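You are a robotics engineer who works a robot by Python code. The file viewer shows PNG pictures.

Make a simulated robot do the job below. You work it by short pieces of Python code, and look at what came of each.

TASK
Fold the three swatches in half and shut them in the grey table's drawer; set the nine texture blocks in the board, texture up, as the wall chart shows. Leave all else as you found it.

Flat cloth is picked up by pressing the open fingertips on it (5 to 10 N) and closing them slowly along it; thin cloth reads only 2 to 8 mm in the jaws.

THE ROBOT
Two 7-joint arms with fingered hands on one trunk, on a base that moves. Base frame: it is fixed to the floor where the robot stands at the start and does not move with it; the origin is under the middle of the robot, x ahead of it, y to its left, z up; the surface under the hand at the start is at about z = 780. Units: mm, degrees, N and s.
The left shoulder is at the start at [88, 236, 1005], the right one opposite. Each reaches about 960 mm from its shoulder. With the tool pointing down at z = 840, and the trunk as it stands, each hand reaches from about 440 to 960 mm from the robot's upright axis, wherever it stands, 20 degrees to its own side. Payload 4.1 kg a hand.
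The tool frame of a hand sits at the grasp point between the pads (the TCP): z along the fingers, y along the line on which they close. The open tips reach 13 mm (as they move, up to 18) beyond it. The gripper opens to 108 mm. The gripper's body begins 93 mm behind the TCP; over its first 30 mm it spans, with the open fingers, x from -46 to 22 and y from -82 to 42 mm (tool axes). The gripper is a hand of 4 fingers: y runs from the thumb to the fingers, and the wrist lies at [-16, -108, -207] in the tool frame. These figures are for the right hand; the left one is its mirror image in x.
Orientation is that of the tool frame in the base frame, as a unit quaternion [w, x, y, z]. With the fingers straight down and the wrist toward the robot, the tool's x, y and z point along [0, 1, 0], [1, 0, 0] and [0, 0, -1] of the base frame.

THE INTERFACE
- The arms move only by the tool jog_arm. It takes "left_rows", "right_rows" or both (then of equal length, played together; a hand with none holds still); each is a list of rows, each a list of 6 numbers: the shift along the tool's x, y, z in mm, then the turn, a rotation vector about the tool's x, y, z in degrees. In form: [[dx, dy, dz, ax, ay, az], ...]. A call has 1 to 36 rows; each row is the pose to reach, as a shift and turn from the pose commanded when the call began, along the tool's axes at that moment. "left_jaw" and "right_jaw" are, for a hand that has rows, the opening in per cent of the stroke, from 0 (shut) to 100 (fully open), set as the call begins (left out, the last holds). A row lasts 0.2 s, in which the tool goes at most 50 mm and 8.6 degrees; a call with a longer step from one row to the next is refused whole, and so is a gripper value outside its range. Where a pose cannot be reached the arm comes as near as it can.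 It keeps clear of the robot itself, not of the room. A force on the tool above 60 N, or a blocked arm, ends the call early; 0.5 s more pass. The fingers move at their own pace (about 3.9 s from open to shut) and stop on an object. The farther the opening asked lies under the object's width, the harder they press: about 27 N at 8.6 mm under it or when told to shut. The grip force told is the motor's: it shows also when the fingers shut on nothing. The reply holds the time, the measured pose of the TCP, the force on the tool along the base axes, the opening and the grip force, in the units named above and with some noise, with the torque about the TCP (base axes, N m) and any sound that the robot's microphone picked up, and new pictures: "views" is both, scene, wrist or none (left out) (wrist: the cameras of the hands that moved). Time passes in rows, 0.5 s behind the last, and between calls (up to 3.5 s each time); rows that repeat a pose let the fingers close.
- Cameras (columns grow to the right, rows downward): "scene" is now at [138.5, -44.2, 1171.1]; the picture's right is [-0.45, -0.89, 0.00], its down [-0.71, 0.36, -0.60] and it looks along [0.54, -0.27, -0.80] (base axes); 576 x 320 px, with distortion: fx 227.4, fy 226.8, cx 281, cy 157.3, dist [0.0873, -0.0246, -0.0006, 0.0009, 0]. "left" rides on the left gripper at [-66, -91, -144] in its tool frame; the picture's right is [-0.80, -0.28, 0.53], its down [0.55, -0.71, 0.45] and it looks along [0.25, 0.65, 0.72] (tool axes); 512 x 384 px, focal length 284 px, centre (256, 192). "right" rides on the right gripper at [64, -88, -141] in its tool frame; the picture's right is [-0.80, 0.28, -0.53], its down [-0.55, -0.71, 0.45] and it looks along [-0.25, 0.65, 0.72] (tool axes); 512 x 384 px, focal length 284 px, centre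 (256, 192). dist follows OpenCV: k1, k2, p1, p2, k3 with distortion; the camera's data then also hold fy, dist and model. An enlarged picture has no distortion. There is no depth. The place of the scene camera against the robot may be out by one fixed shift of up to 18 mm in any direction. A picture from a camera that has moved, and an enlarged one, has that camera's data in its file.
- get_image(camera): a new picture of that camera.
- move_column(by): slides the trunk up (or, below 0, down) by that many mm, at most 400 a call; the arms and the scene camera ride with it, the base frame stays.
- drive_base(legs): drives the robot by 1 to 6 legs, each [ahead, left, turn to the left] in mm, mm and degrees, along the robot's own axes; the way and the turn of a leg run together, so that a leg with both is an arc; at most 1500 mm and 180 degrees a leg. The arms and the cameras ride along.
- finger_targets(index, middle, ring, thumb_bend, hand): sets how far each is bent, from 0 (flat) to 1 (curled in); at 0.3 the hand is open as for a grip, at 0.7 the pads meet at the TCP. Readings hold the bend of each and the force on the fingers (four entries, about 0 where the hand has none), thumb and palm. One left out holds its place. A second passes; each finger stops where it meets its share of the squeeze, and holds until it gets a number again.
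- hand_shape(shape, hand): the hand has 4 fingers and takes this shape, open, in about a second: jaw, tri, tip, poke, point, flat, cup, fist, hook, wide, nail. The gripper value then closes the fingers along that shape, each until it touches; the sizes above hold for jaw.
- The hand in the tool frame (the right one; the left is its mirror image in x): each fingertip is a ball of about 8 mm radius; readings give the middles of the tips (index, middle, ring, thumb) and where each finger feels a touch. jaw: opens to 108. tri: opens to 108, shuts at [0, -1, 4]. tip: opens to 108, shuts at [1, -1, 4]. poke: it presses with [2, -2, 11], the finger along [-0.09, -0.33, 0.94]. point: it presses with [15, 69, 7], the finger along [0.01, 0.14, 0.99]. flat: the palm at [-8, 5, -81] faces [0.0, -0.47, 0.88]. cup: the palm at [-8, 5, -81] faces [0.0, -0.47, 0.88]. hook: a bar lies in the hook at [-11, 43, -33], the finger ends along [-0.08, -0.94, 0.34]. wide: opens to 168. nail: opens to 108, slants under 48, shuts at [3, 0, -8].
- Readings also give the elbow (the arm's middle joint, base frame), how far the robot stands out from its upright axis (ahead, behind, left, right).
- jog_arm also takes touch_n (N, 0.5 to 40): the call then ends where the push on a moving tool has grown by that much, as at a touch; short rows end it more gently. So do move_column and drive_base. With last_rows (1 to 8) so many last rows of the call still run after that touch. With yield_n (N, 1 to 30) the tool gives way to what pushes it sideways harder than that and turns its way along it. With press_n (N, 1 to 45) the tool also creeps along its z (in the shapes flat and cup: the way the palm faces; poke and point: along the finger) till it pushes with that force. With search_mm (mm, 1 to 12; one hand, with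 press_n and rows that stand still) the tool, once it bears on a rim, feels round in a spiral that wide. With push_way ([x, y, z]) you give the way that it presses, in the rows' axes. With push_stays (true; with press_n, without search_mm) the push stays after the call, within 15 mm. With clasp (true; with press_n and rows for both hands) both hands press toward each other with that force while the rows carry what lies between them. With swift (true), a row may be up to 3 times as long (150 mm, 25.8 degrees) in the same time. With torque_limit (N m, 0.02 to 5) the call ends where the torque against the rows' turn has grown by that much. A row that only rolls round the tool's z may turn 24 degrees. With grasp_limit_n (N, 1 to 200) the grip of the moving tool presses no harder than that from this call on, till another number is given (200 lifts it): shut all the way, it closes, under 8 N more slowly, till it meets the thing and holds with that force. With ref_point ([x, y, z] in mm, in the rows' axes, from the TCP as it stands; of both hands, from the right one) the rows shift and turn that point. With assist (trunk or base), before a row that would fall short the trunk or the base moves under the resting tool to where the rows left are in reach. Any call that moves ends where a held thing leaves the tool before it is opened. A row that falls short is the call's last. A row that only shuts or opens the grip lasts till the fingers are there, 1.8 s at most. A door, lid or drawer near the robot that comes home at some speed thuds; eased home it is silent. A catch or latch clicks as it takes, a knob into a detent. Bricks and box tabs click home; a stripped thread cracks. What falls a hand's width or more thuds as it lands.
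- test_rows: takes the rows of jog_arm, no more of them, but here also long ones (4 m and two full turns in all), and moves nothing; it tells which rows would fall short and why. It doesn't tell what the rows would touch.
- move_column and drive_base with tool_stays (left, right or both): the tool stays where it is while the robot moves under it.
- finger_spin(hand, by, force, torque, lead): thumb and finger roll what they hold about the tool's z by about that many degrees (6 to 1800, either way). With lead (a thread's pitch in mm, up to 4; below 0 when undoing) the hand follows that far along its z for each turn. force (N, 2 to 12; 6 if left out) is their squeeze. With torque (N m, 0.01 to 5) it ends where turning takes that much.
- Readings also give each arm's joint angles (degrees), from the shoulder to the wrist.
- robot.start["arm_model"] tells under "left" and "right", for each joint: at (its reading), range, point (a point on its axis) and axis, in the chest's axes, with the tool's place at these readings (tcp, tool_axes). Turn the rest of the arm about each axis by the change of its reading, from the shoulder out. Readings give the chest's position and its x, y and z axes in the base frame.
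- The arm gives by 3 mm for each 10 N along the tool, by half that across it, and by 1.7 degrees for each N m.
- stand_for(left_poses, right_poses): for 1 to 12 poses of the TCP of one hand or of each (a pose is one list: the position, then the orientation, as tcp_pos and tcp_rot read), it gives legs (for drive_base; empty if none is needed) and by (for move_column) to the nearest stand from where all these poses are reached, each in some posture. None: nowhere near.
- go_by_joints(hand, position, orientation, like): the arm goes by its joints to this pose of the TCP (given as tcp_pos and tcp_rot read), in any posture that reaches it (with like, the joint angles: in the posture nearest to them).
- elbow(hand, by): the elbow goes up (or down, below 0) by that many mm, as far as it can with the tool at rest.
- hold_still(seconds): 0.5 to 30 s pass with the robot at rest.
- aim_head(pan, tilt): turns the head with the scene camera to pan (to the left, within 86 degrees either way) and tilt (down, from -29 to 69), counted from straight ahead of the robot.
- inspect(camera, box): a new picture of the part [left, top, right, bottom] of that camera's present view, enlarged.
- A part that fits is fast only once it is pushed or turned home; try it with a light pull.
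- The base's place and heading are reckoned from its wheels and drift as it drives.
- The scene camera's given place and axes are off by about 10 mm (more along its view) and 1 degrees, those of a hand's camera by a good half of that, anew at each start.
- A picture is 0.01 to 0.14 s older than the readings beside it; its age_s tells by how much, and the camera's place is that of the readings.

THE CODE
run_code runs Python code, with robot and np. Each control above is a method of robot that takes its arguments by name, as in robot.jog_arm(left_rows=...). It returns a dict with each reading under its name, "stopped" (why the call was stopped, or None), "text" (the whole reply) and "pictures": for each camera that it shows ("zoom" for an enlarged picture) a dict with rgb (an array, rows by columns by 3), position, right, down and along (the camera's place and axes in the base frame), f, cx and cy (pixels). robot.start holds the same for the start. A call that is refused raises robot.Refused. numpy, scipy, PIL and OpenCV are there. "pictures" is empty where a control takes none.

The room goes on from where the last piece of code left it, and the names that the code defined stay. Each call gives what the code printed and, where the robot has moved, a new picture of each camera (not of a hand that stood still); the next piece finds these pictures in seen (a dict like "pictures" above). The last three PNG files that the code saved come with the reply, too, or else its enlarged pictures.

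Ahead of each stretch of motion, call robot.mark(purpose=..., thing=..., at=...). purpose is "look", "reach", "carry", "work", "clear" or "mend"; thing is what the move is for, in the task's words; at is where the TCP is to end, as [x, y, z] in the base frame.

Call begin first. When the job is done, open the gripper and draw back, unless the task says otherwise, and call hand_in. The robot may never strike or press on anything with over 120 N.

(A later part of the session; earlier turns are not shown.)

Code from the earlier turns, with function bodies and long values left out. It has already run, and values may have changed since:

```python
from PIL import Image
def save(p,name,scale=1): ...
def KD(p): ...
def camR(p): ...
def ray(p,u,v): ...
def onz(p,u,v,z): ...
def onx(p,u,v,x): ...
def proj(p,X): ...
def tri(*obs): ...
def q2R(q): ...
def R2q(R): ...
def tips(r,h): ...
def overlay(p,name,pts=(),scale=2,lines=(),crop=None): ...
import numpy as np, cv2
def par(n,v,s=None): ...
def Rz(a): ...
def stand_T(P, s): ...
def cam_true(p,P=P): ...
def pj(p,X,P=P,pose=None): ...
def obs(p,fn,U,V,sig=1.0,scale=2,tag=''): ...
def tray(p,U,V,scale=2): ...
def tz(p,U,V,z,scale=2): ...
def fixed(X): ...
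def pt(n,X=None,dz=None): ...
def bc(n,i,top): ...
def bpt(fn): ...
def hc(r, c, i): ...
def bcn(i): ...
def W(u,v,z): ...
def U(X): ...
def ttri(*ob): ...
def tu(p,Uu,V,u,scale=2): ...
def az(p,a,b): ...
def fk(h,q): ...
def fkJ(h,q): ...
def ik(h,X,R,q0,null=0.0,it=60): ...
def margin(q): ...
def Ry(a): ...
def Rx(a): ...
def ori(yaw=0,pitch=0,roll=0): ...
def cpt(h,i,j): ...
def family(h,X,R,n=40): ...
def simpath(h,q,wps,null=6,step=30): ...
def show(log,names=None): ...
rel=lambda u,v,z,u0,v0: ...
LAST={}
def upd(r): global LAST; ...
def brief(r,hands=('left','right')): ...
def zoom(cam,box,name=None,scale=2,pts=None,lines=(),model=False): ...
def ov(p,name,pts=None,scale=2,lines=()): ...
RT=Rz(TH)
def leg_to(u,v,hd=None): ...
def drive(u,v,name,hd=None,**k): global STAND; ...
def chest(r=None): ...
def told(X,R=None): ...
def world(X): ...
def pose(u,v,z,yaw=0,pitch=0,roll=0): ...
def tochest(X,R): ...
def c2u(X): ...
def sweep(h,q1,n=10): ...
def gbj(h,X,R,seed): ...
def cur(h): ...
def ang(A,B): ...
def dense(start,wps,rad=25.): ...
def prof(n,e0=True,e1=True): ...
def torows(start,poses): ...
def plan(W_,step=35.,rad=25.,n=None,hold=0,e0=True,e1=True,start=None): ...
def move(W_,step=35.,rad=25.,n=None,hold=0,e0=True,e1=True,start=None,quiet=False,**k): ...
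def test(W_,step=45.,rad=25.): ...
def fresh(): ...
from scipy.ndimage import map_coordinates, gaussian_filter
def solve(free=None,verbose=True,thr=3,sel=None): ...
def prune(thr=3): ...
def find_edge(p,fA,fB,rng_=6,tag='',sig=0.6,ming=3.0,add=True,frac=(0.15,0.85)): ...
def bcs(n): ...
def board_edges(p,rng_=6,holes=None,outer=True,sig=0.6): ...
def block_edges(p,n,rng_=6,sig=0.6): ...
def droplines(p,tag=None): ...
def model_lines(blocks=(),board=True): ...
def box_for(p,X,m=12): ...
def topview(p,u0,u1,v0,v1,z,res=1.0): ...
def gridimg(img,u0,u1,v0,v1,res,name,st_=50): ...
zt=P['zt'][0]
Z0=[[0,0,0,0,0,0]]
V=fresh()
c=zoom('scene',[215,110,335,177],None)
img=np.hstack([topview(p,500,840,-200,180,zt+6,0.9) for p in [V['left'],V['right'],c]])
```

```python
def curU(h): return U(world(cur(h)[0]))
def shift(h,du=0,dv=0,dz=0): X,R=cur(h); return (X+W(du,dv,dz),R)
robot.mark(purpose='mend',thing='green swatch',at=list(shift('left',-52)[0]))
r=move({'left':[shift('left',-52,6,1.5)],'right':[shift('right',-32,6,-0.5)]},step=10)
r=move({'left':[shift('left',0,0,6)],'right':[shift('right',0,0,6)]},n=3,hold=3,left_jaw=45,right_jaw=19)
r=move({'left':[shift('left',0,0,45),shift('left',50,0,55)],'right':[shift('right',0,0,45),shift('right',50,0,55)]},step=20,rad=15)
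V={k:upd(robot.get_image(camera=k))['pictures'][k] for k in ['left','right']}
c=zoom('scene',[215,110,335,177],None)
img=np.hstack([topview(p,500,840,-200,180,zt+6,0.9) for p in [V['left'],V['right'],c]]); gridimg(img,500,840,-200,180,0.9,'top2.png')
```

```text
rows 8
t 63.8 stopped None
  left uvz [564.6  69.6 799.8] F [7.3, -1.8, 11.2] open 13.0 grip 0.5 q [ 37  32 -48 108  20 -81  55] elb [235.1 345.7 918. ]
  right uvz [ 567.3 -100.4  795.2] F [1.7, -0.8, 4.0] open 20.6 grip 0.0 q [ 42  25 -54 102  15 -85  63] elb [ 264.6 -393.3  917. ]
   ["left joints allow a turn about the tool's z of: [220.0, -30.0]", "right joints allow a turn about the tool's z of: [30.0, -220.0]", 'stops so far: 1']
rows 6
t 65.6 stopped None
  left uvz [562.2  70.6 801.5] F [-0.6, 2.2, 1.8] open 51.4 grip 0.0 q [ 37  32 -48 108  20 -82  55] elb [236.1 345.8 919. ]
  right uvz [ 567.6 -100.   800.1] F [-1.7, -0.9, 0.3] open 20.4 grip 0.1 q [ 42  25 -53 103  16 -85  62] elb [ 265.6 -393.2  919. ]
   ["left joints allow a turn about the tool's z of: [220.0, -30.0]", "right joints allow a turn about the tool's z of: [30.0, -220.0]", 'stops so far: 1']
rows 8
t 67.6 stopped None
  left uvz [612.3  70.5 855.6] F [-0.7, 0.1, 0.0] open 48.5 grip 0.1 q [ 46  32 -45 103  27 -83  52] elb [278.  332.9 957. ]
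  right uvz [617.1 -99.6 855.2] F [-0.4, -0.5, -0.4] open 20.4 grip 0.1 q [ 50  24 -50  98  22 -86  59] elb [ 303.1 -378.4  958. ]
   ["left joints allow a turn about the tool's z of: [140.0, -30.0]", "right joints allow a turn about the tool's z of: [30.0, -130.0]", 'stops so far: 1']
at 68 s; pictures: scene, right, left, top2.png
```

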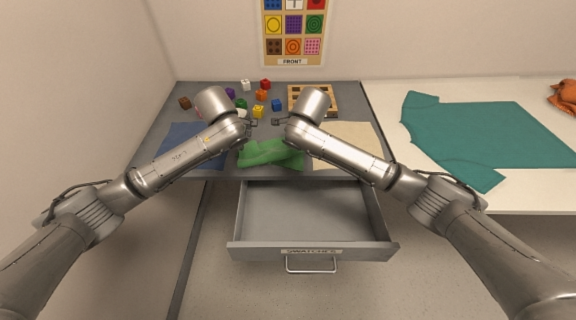

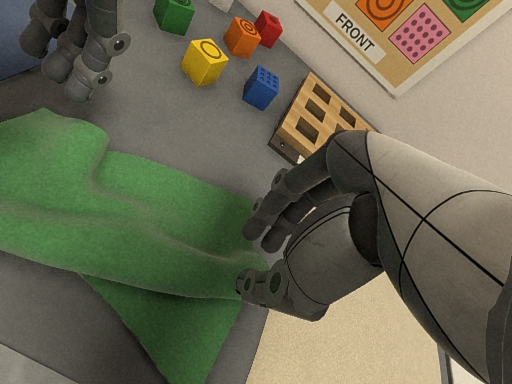

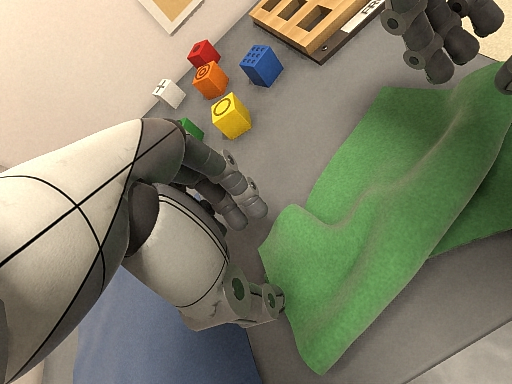

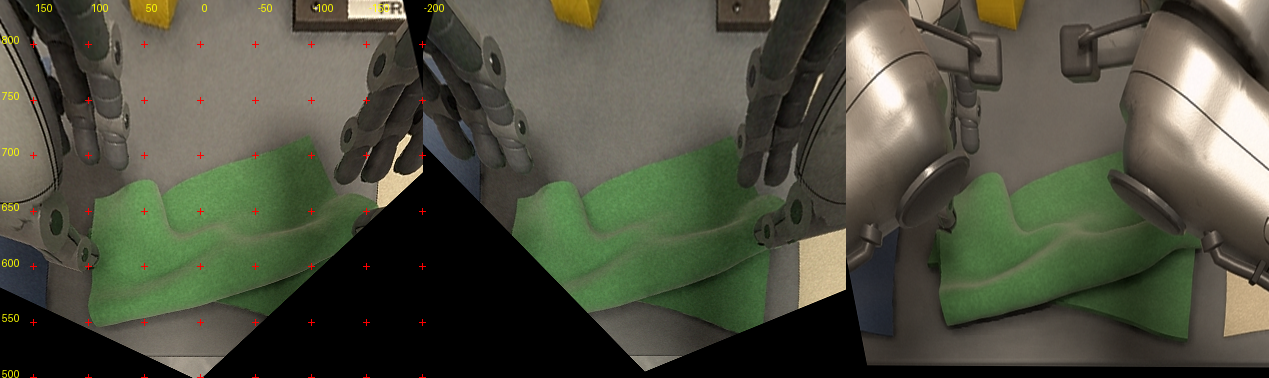

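```python
robot.mark(purpose='mend',thing='green swatch',at=list(told(W(777,94,797))))
r=move({'left':[pose(647,77,850,-3,-3),pose(647,77,800,-3,-3)],'right':[pose(697,-84,850,12,0),pose(697,-84,799,12,0)]},n=12,rad=15,left_jaw=0,right_jaw=0)
print(r['left_fingertips'],r['right_fingertips'])
r=upd(robot.jog_arm(left_rows=[[0,0,2,0,0,0]]*3,right_rows=[[0,0,2,0,0,0]]*3,press_n=5)); brief(r)
zl,zr=curU('left')[2]-1,curU('right')[2]-1
r=move({'left':[pose(777,94,zl,-6,-3)],'right':[pose(777,-116,zr,4,0)]},step=14,press_n=5)
V={k:upd(robot.get_image(camera=k))['pictures'][k] for k in ['left','right']}
c=zoom('scene',[215,110,335,177],None)
img=np.hstack([topview(p,500,840,-200,180,zt+6,0.9) for p in [V['left'],V['right'],c]]); gridimg(img,500,840,-200,180,0.9,'top2.png')
```

```text
rows 12
t 70.5 stopped None
  left uvz [646.3  78.6 799.9] F [-0.3, 0.7, -1.0] open 0.0 grip 27.0 q [ 46  28 -46  89  26 -77  51] elb [282.9 309.3 950. ]
  right uvz [697.  -82.3 799.2] F [-0.2, -0.7, 2.6] open 0.0 grip 2.9 q [ 55  19 -52  72  28 -66  46] elb [ 324.7 -333.4  977. ]
   ["left joints allow a turn about the tool's z of: [100.0, -40.0]", "right joints allow a turn about the tool's z of: [30.0, -70.0]", 'stops so far: 1']
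[[-6.1, 4.4, 5.1], [8.7, -0.2, 5.4], [26.5, 0.4, -0.5], [-1.9, -5.4, 2.5]] [[8.9, 4.5, 4.3], [-9.6, 1.5, 3.7], [-27.1, 3.6, -0.3], [1.2, -6.0, 2.2]]
t 71.6 stopped None
  left uvz [646.5  78.6 795.4] F [-1.4, 2.8, 5.1] open 0.0 grip 27.3 q [ 46  28 -46  89  26 -76  51] elb [281.1 308.1 948. ]
  right uvz [696.6 -82.6 796.5] F [0.1, -0.8, 1.8] open 0.0 grip 26.8 q [ 55  19 -52  72  28 -66  46] elb [ 323.6 -332.6  976. ]
   ["left joints allow a turn about the tool's z of: [100.0, -40.0]", "right joints allow a turn about the tool's z of: [30.0, -70.0]", 'stops so far: 1']
rows 12
t 74.6 stopped None
  left uvz [775.9  96.  794.9] F [-6.0, 0.7, 5.2] open 0.0 grip 26.9 q [ 63  18 -47  45  40 -57  30] elb [ 350.1  214.9 1024. ]
  right uvz [ 777.1 -113.   792.9] F [-4.5, 0.4, 4.7] open 0.0 grip 27.1 q [ 65  11 -51  42  34 -54  41] elb [ 351.5 -265.6 1024. ]
   ["left joints allow a turn about the tool's z of: [20.0, -40.0]", "right joints allow a turn about the tool's z of: [30.0, -30.0]", 'stops so far: 1']
at 75 s; pictures: scene, right, left, top2.png
```

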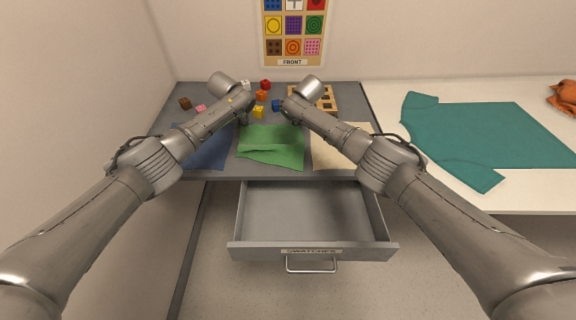

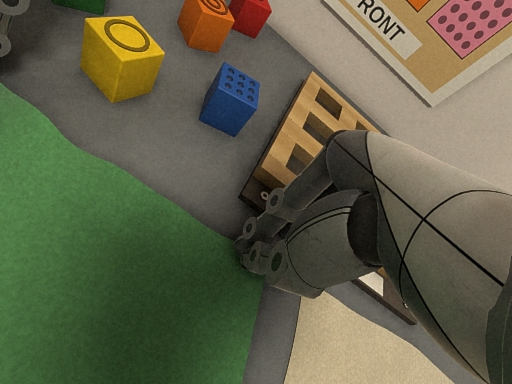

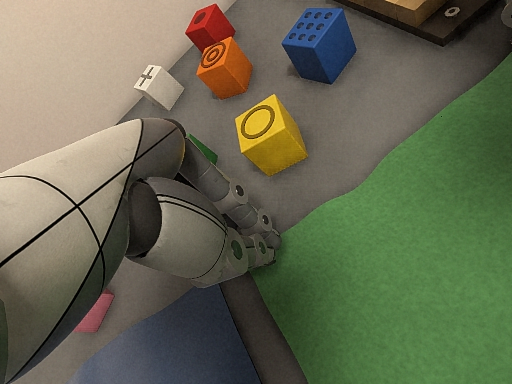

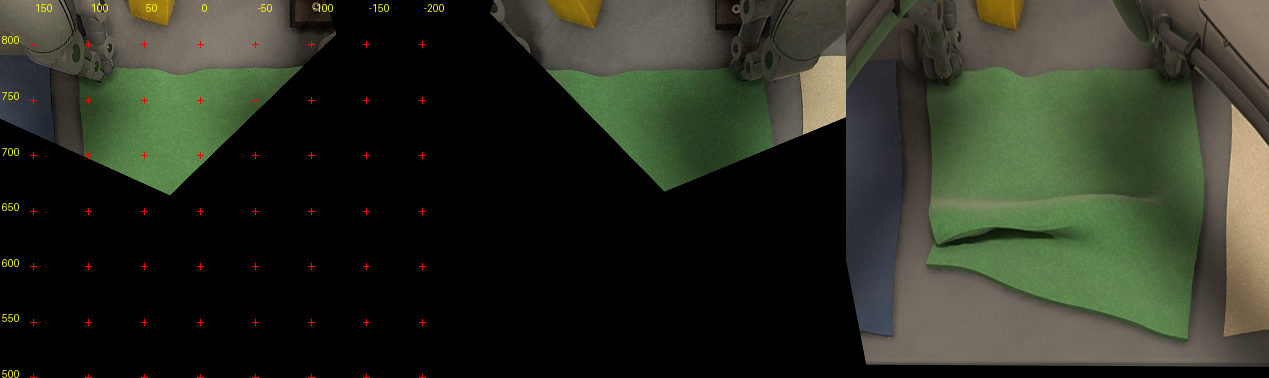

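```python
robot.mark(purpose='mend',thing='green swatch',at=list(told(W(541,78,795))))
r=move({'left':[shift('left',0,0,45),pose(606,74,845,-6,0),pose(606,74,797,-6,0)]},step=35,rad=20)
r=upd(robot.jog_arm(left_rows=[[0,0,2,0,0,0]]*2,press_n=5)); brief(r,['left'])
zl=curU('left')[2]-1
r=move({'left':[pose(541,80,zl,-6,0)]},step=12,press_n=5)
r=move({'left':[shift('left',0,0,35),pose(640,80,835,-6,1)],'right':[shift('right',0,0,35),pose(670,-112,835,4,1)]},step=30,rad=20,left_jaw=19,right_jaw=19)
V={k:upd(robot.get_image(camera=k))['pictures'][k] for k in ['left','right']}
c=zoom('scene',[215,110,335,177],None)
img=np.hstack([topview(p,500,840,-200,180,zt+4,0.9) for p in [V['left'],V['right'],c]]); gridimg(img,500,840,-200,180,0.9,'top2.png')
```

```text
rows 10
t 77.1 stopped None
  left uvz [605.2  76.6 795.7] F [-0.8, 2.7, 4.2] open 0.0 grip 27.4 q [ 40  30 -46  99  22 -78  51] elb [253.4 327.8 925. ]
   ["left joints allow a turn about the tool's z of: [140.0, -60.0]", 'stops so far: 1']
t 78.0 stopped None
  left uvz [605.5  76.7 795. ] F [-2.5, 3.6, 6.6] open 0.0 grip 27.0 q [ 40  30 -46  99  22 -78  51] elb [253.4 327.8 925. ]
   ["left joints allow a turn about the tool's z of: [140.0, -60.0]", 'stops so far: 1']
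rows 8
t 80.1 stopped None
  left uvz [541.8  81.  795. ] F [4.8, -1.9, 4.4] open 0.0 grip 27.0 q [ 33  32 -46 112  18 -84  54] elb [215.4 350.3 903. ]
   ["left joints allow a turn about the tool's z of: [230.0, -50.0]", 'stops so far: 1']
rows 8
t 82.5 stopped None
  left uvz [638.8  82.4 831.1] F [-0.3, 0.6, -0.4] open 20.4 grip 0.1 q [ 44  29 -42  95  25 -79  47] elb [275.7 318.5 946. ]
  right uvz [ 668.  -111.2  831.8] F [1.3, -0.9, 0.1] open 20.9 grip 0.2 q [ 52  22 -49  85  23 -77  54] elb [ 310.4 -364.4  964. ]
   ["left joints allow a turn about the tool's z of: [120.0, -40.0]", "right joints allow a turn about the tool's z of: [40.0, -100.0]", 'stops so far: 1']
at 82 s; pictures: scene, right, left, top2.png
```

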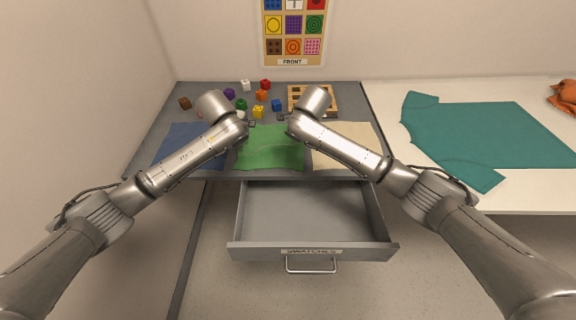

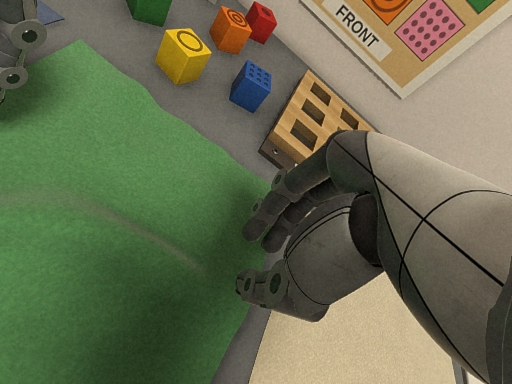

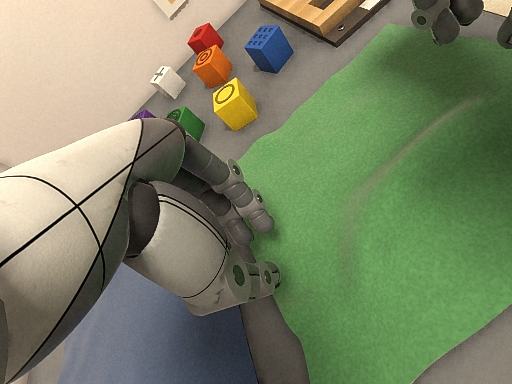

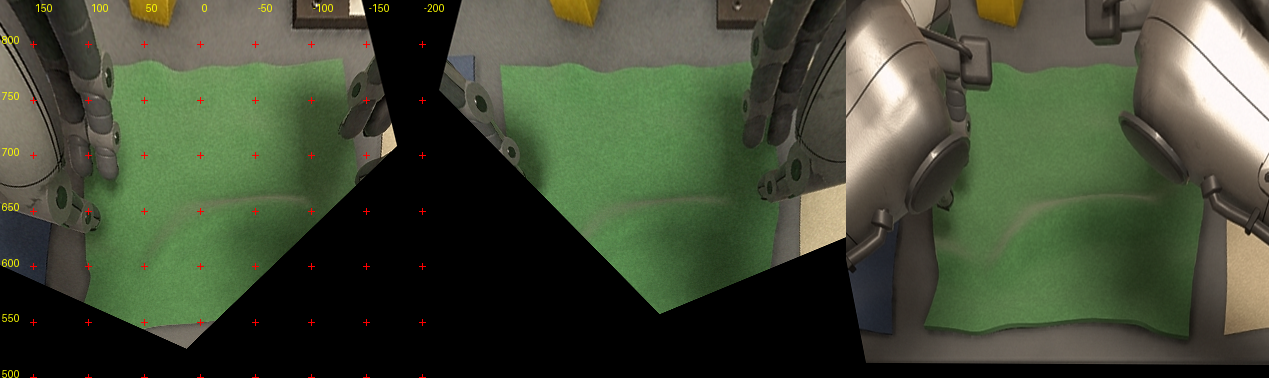

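```python
def tipgap(r,h):
    T=np.array(r[h+'_fingertips']); return np.linalg.norm(T[:2]-T[3],axis=1)
gl=pose(655,74,798,-6,1); gr=pose(660.5,-108,797,6,1)
robot.mark(purpose='reach',thing='green swatch',at=list(gl[0]))
r=move({'left':[pose(655,74,815,-6,1),gl],'right':[pose(660.5,-108,815,6,1),gr]},step=12,rad=8)
r=upd(robot.jog_arm(left_rows=[[0,0,2.5,0,0,0]]*4,right_rows=[[0,0,2.5,0,0,0]]*4,press_n=7)); brief(r)
for h in ['left','right']: print(r[h+'_fingertips'])
robot.mark(purpose='work',thing='green swatch',at=list(cur('left')[0]))
r=upd(robot.jog_arm(left_rows=Z0*8,right_rows=Z0*8,left_jaw=0,right_jaw=0)); brief(r)
for h in ['left','right']: print(r[h+'_fingertips'],tipgap(r,h))
a=zoom('left',[220,170,380,290],'a'); b=zoom('right',[160,190,320,310],'b')
```

```text
rows 5
t 83.8 stopped None
  left uvz [654.7  75.7 797.9] F [0.3, 0.5, -0.9] open 20.4 grip 0.0 q [ 44  28 -45  89  23 -73  48] elb [275.1 307.4 939. ]
  right uvz [ 659.8 -105.6  797.7] F [-0.2, -2.3, 2.4] open 20.9 grip 0.0 q [ 49  21 -50  84  22 -74  53] elb [ 301.  -361.6  949. ]
   ["left joints allow a turn about the tool's z of: [100.0, -30.0]", "right joints allow a turn about the tool's z of: [30.0, -100.0]", 'stops so far: 1']
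t 85.1 stopped None
  left uvz [654.9  75.6 795.4] F [-1.0, 0.4, 7.7] open 18.2 grip 0.2 q [ 44  27 -45  88  23 -72  48] elb [274.3 306.2 938. ]
  right uvz [ 659.5 -105.4  794.8] F [0.2, -3.2, 7.3] open 19.7 grip 0.0 q [ 49  21 -50  83  21 -73  53] elb [ 299.8 -359.7  947. ]
   ["left joints allow a turn about the tool's z of: [100.0, -30.0]", "right joints allow a turn about the tool's z of: [30.0, -100.0]", 'stops so far: 1']
[[-8.1, 18.0, 4.0], [10.1, 17.3, 3.7], [27.4, 17.6, 0.7], [0.9, -17.4, 3.6]]
[[8.3, 18.2, 3.7], [-10.4, 18.2, 4.1], [-28.5, 18.5, -0.6], [-1.2, -17.4, 2.7]]
t 88.4 stopped None
  left uvz [654.8  75.8 794.7] F [-0.2, 2.3, 7.2] open 0.0 grip 26.8 q [ 44  27 -45  88  23 -72  48] elb [274.3 306.1 937. ]
  right uvz [ 660.  -104.9  795.7] F [-1.3, -2.5, 7.0] open 0.0 grip 27.1 q [ 49  21 -50  83  21 -73  53] elb [ 299.9 -360.7  948. ]
   ["left joints allow a turn about the tool's z of: [100.0, -30.0]", "right joints allow a turn about the tool's z of: [30.0, -100.0]", 'stops so far: 1']
[[-9.2, 0.3, 4.1], [9.8, 4.4, 3.0], [26.9, -0.2, 0.7], [-2.4, -4.8, 1.9]] [ 8.8 15.3]
[[9.5, 0.8, 4.6], [-8.1, 6.2, 4.3], [-27.5, 0.4, -0.3], [-0.2, -11.9, 2.7]] [16.1 19.8]
at 88 s; pictures: scene, right, left, a.png, b.png
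```

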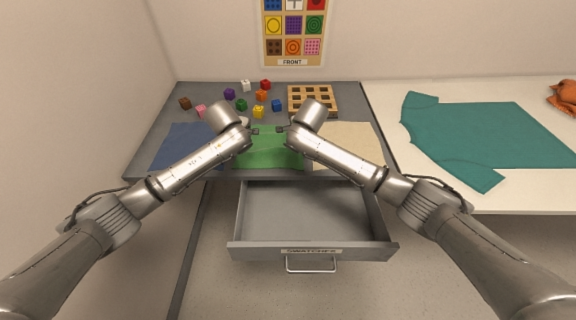

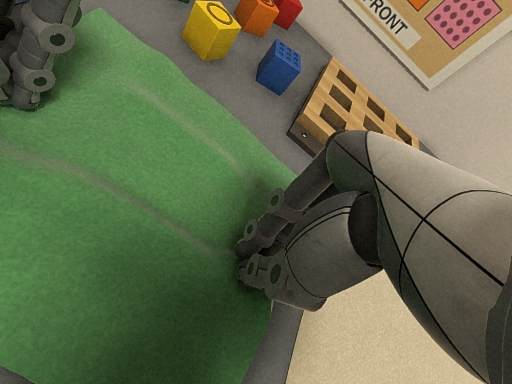

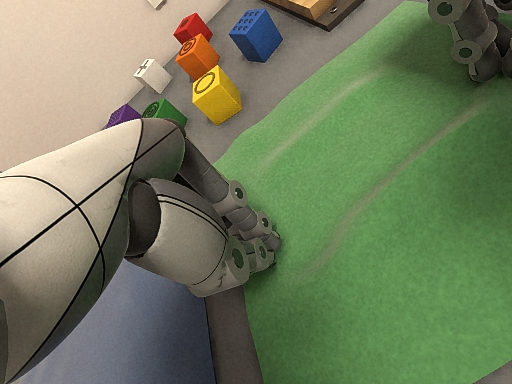

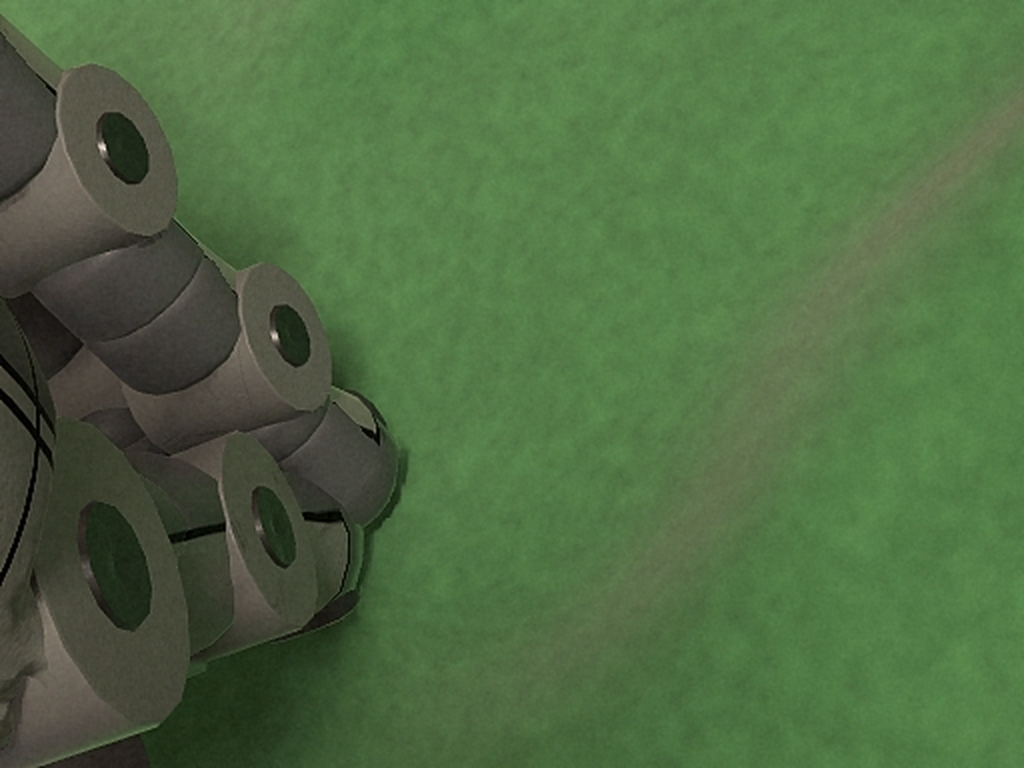

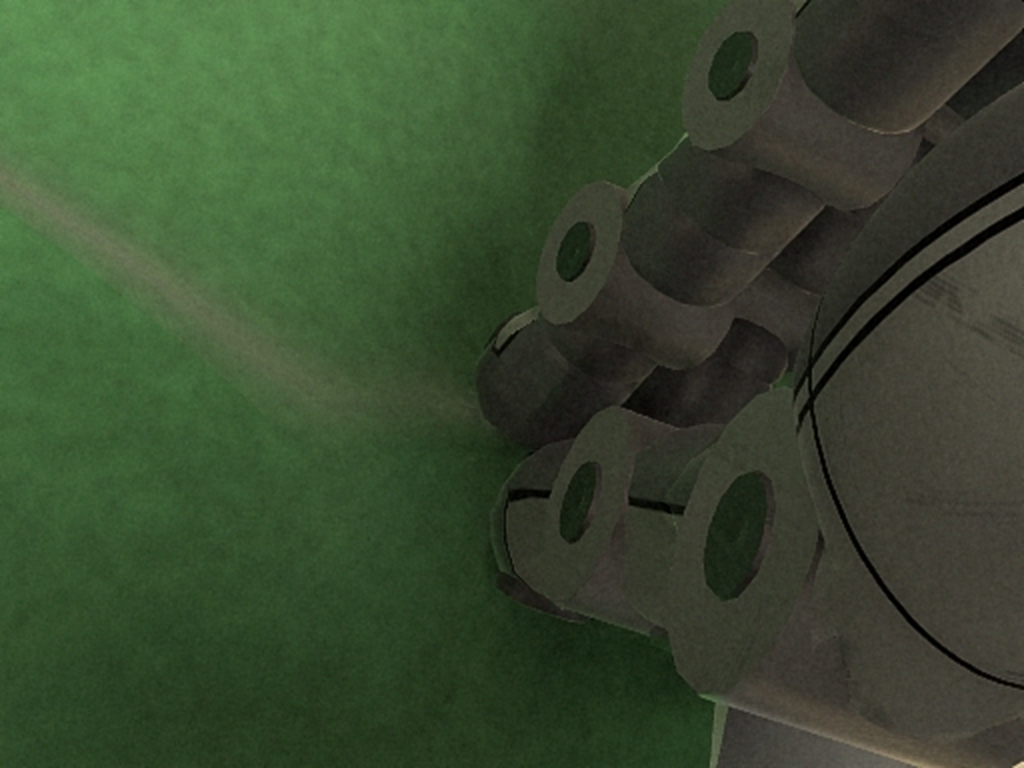

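```python
robot.mark(purpose='mend',thing='green swatch',at=list(shift('left',0,0,14)[0]))
r=upd(robot.jog_arm(left_rows=[[0,0,-9,0,0,0],[0,0,-14,0,0,0]]+[[0,0,-15,0,0,0]]*5,right_rows=[[0,0,-9,0,0,0],[0,0,-14,0,0,0]]+[[0,0,-15,0,0,0]]*5,left_jaw=32,right_jaw=32)); brief(r)
def look3(u0=500,u1=840,v0=-200,v1=180,z=None,box=[215,110,335,177],res=0.9):
    V={k:upd(robot.get_image(camera=k))['pictures'][k] for k in ['left','right']}
    V['scene']=zoom('scene',box,None); z=zt+4 if z is None else z
    ims=[]
    for k in ['left','right','scene']:
        gridimg(topview(V[k],u0,u1,v0,v1,z,res),u0,u1,v0,v1,res,'/tmp/t.png'); ims.append(np.array(Image.open('/tmp/t.png')))
    Image.fromarray(np.hstack(ims)).save('top2.png'); return V
V=look3()
def edges_at(p,v,z,mask,u0=480,u1=830):
    uu=np.arange(u0,u1,0.5); X=np.stack([uu,np.full_like(uu,v),np.full_like(uu,z)],-1)@RT.T; uv=pj(p,X); H,W_=p['rgb'].shape[:2]
    ok=(uv[:,0]>0)&(uv[:,0]<W_-1)&(uv[:,1]>0)&(uv[:,1]<H-1)
    col=np.stack([map_coordinates(np.asarray(p['rgb'],float)[:,:,c],[uv[:,1],uv[:,0]],order=1) for c in range(3)],-1); m=mask(col)&ok
    d=np.diff(np.r_[0,m.astype(int),0]); a=np.where(d==1)[0]; b=np.where(d==-1)[0]-1
    return [(uu[i],uu[j]) for i,j in zip(a,b) if j-i>20]
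green=lambda c:(c[:,1]>1.18*c[:,0])&(c[:,1]>1.2*c[:,2])
for v in [100,85,75,60,-90,-105,-120]: print(v,{k:[tuple(map(float,x)) for x in edges_at(V[k],v,zt+4,green)] for k in V})
```

```text
t 89.9 stopped None
  left uvz [654.1  75.6 806.1] F [-0.5, -0.2, -0.5] open 34.3 grip 0.1 q [ 44  28 -44  90  23 -74  48] elb [276.  308.5 941. ]
  right uvz [ 659.7 -105.7  807.2] F [-1.3, -1.7, 0.2] open 36.2 grip 0.1 q [ 50  22 -49  85  22 -75  53] elb [ 302.1 -362.4  951. ]
   ["left joints allow a turn about the tool's z of: [100.0, -30.0]", "right joints allow a turn about the tool's z of: [30.0, -100.0]", 'stops so far: 1']
100 {'left': [(586.0, 628.5), (669.0, 709.5)], 'right': [(675.5, 689.0)], 'scene': [(548.0, 625.5)]}
85 {'left': [(579.0, 627.5), (660.5, 685.5)], 'right': [(661.0, 687.5), (737.5, 774.0)], 'scene': [(547.5, 633.5)]}
75 {'left': [(574.5, 690.5)], 'right': [(651.5, 683.5), (727.5, 774.0)], 'scene': [(547.0, 639.0)]}
60 {'left': [(568.0, 690.0), (730.5, 777.5)], 'right': [(637.0, 776.0)], 'scene': [(545.5, 665.5)]}
-90 {'left': [(637.0, 657.0), (662.0, 769.5)], 'right': [(574.0, 657.5), (660.5, 769.0)], 'scene': [(548.0, 647.0)]}
-105 {'left': [(669.5, 690.0), (729.5, 768.5)], 'right': [(581.0, 664.0), (668.5, 690.5)], 'scene': [(544.5, 635.5)]}
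-120 {'left': [(670.5, 694.5), (748.0, 768.5)], 'right': [(587.5, 630.5), (656.0, 691.0)], 'scene': [(542.5, 632.0)]}
at 90 s; pictures: scene, right, left, t.png, top2.png
```

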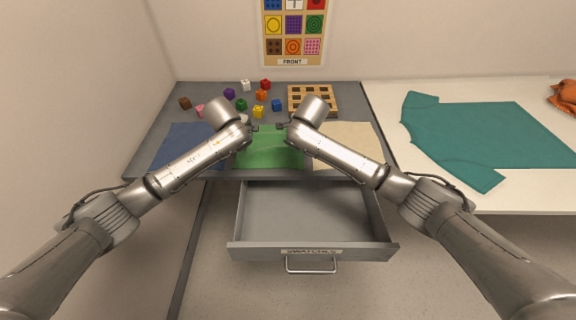

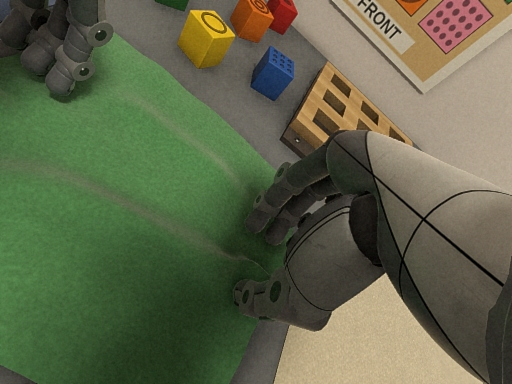

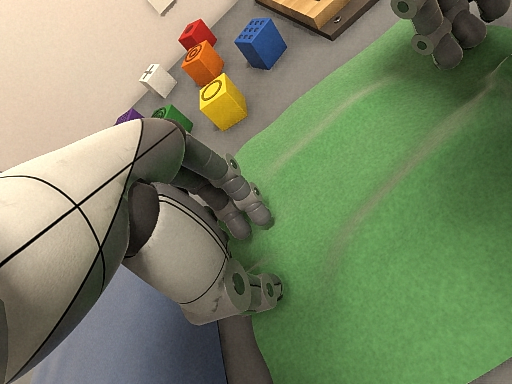

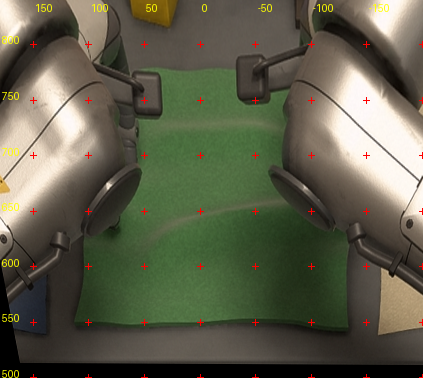

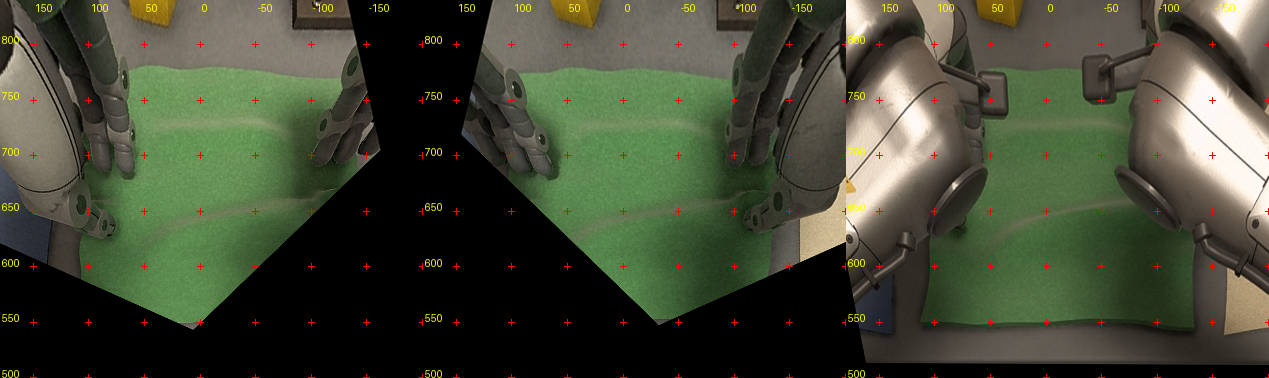

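```python
a=zoom('left',[200,190,340,295],'a',pts=[W(650,v,zt+4) for v in (60,75,90,105)]); b=zoom('right',[180,200,320,305],'b',pts=[W(657,v,zt+4) for v in (-60,-75,-90,-105,-120)])
c=zoom('left',[420,20,512,110],'c')
```

```text
at 90 s; pictures: a.png, b.png, c.png
```

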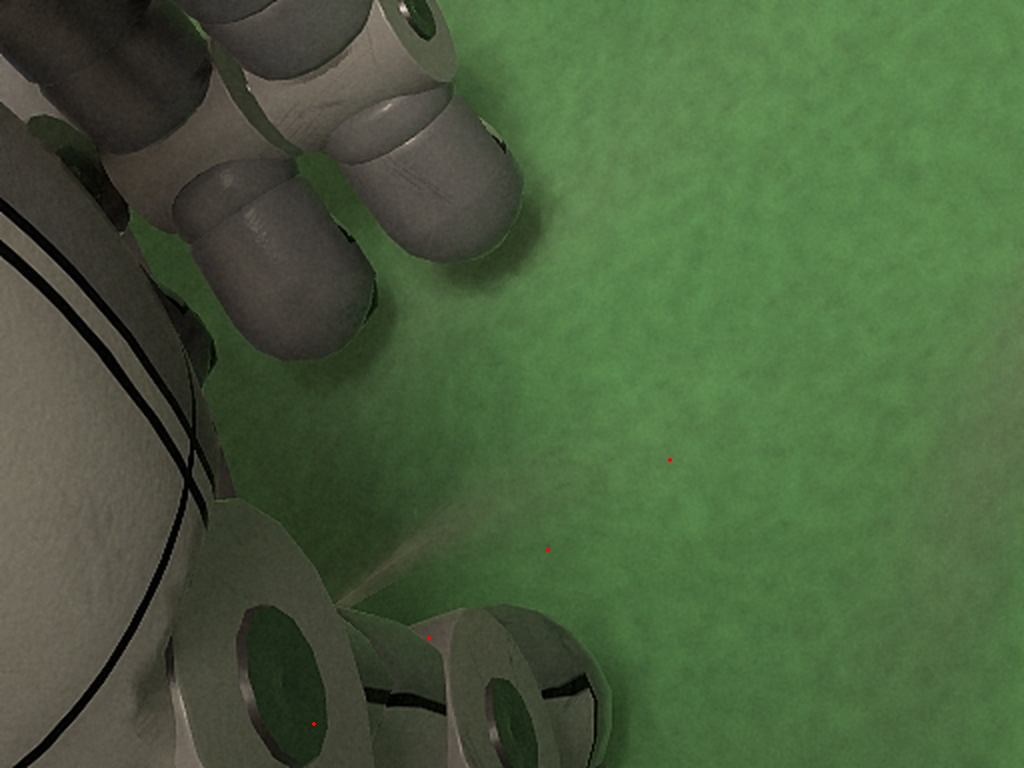

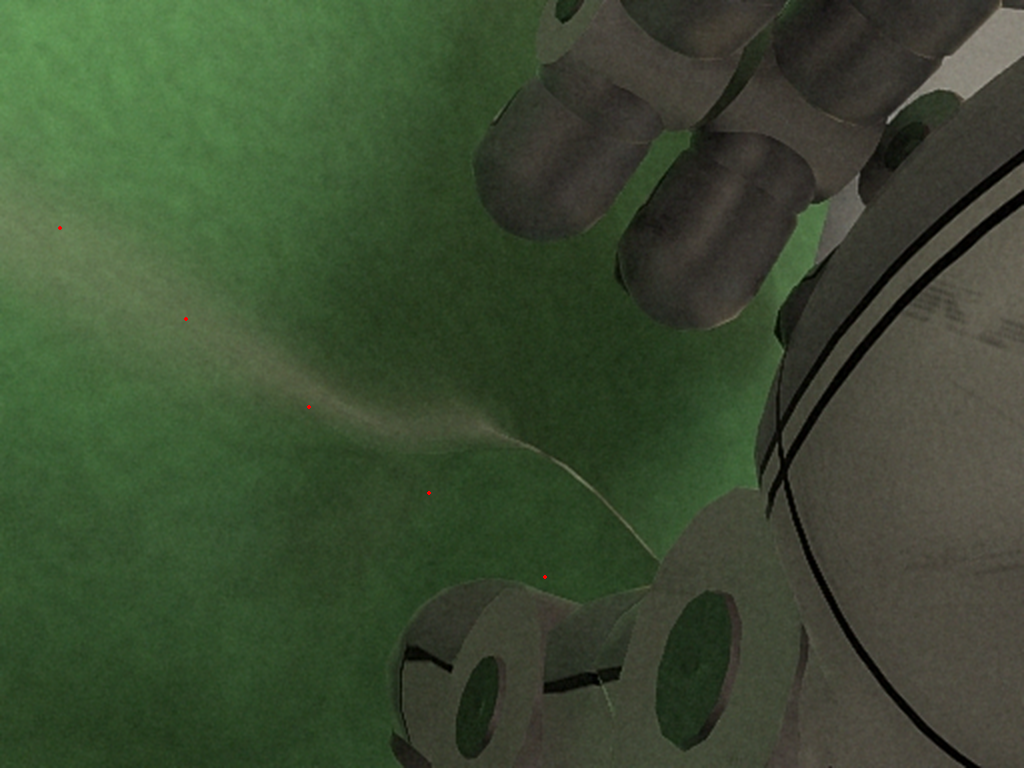

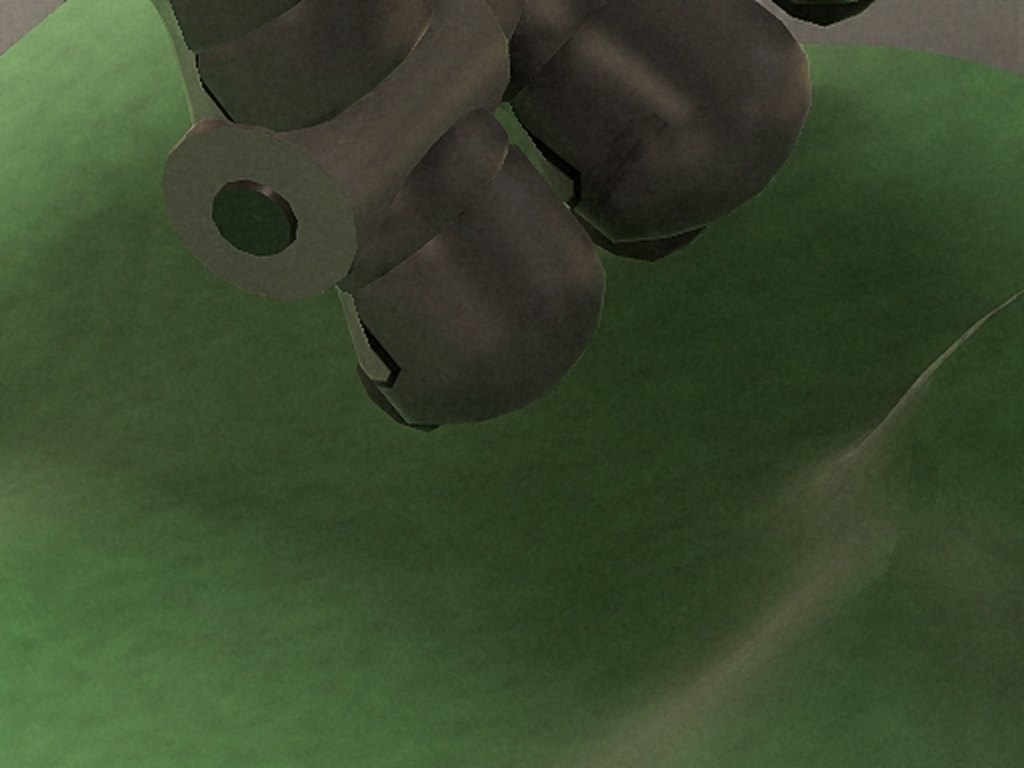

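```python
gl=pose(652,79,795.5,-6,1); gr=pose(658,-111,795,6,1)
robot.mark(purpose='work',thing='green swatch',at=list(gl[0]))
r=move({'left':[gl],'right':[gr]},n=4,hold=2,press_n=7)
for h in ['left','right']: print(r[h+'_fingertips'])
r=upd(robot.jog_arm(left_rows=Z0*8,right_rows=Z0*8,left_jaw=0,right_jaw=0)); brief(r)
for h in ['left','right']: print(r[h+'_fingertips'],tipgap(r,h))
a=zoom('left',[220,170,380,290],'a'); b=zoom('right',[160,190,320,310],'b')
```

```text
rows 6
t 91.6 stopped None
  left uvz [652.1  78.3 795. ] F [-1.0, -3.1, 8.3] open 34.1 grip 0.0 q [ 44  28 -44  89  23 -72  47] elb [272.9 309.1 936. ]
  right uvz [ 657.  -108.6  795. ] F [1.6, -0.5, 8.4] open 31.4 grip 0.1 q [ 48  22 -50  84  21 -73  53] elb [ 297.3 -364.   945. ]
   ["left joints allow a turn about the tool's z of: [100.0, -40.0]", "right joints allow a turn about the tool's z of: [40.0, -100.0]", 'stops so far: 1']
[[-8.3, 25.3, 4.0], [10.7, 26.0, 4.4], [27.8, 25.2, -0.2], [1.4, -25.0, 2.6]]
[[8.2, 25.7, 5.6], [-9.8, 25.7, 5.0], [-27.6, 24.9, -0.3], [-2.7, -25.6, 2.8]]
t 95.1 stopped None
  left uvz [651.3  77.9 794.9] F [-3.7, -2.9, 9.0] open 5.0 grip 26.7 q [ 44  28 -44  89  23 -72  47] elb [271.9 309.  936. ]
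  right uvz [ 657.4 -110.6  795.4] F [-1.3, -4.4, 9.2] open 0.0 grip 27.0 q [ 49  22 -50  84  21 -74  53] elb [ 297.3 -364.   946. ]
   ["left joints allow a turn about the tool's z of: [100.0, -40.0]", "right joints allow a turn about the tool's z of: [40.0, -100.0]", 'stops so far: 1']
[[-6.7, 10.0, 4.9], [9.9, 10.8, 3.1], [27.0, 5.3, 0.1], [-1.8, -5.6, 1.4]] [16.7 20.2]
[[9.0, 2.2, 3.8], [-7.4, 5.4, 6.2], [-28.3, 0.3, 0.1], [-0.3, -14.6, 3.3]] [19.2 21.4]
at 95 s; pictures: scene, right, left, a.png, b.png
```

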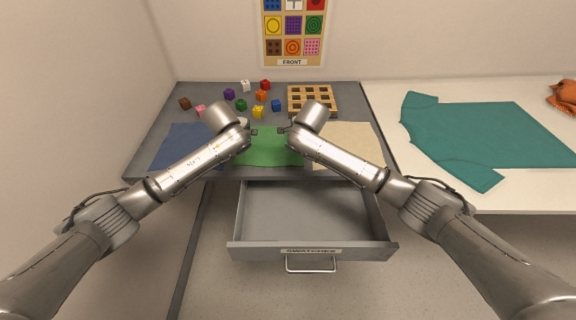

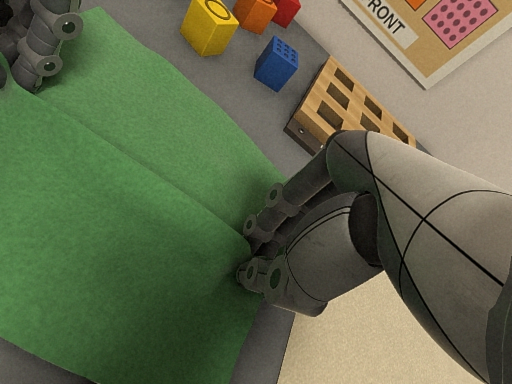

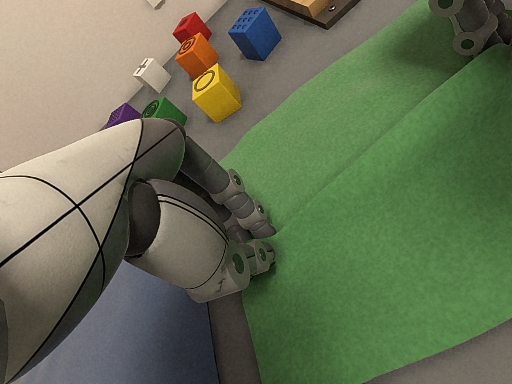

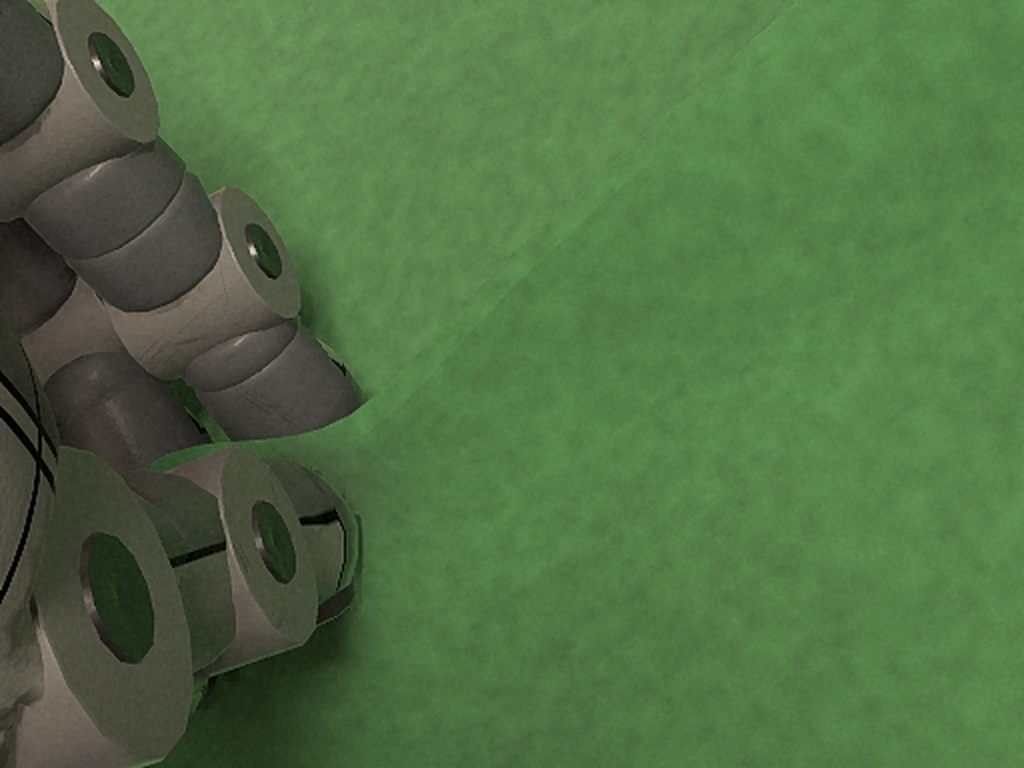

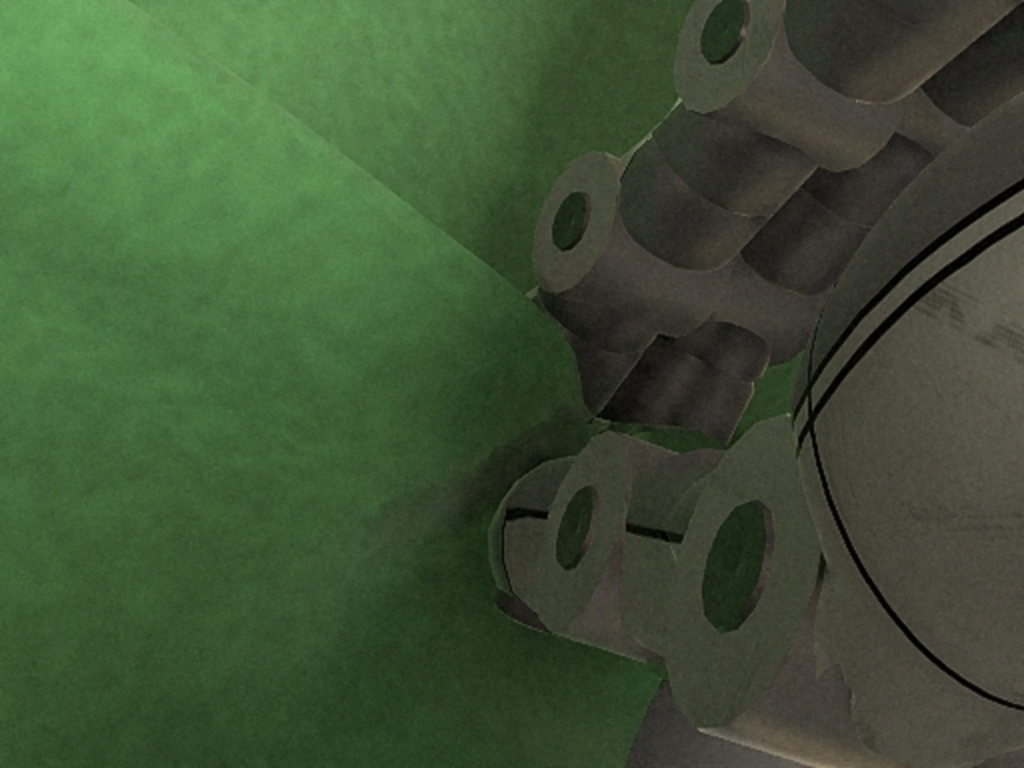

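```python
robot.mark(purpose='work',thing='green swatch',at=list(told(W(600,60,925))))
r=move({'left':[pose(651,77,850,-6,1),pose(640,72,905,-6,0),pose(590,55,925,-6,0)],'right':[pose(657,-110,850,6,1),pose(646,-115,905,6,0),pose(596,-132,925,6,0)]},step=12,rad=25)
for h in ['left','right']: print(r[h+'_fingertips'],tipgap(r,h))
c=zoom('scene',[200,95,380,200],'c')
```

```text
rows 17
t 99.0 stopped None
  left uvz [589.9  59.1 920.5] F [-0.2, 0.8, -0.7] open 0.0 grip 27.3 q [ 48  30 -40 109  29 -96  53] elb [292.9 318.6 969. ]
  right uvz [ 595.4 -128.8  921.1] F [2.6, -0.7, -0.8] open 0.0 grip 27.2 q [ 51  28 -42 107  29 -95  55] elb [ 306.1 -402.3  974. ]
   ["left joints allow a turn about the tool's z of: [220.0, -50.0]", "right joints allow a turn about the tool's z of: [50.0, -210.0]", 'stops so far: 1']
[[-10.0, 8.9, 5.5], [9.4, 10.5, 4.5], [27.0, 1.0, -0.2], [-2.0, -5.5, 2.1]] [16.8 19.8]
[[8.1, 4.0, 3.4], [-10.7, 4.1, 6.3], [-28.3, 0.3, 0.1], [0.6, -12.8, 3.3]] [18.4 20.5]
at 99 s; pictures: scene, right, left, c.png
```

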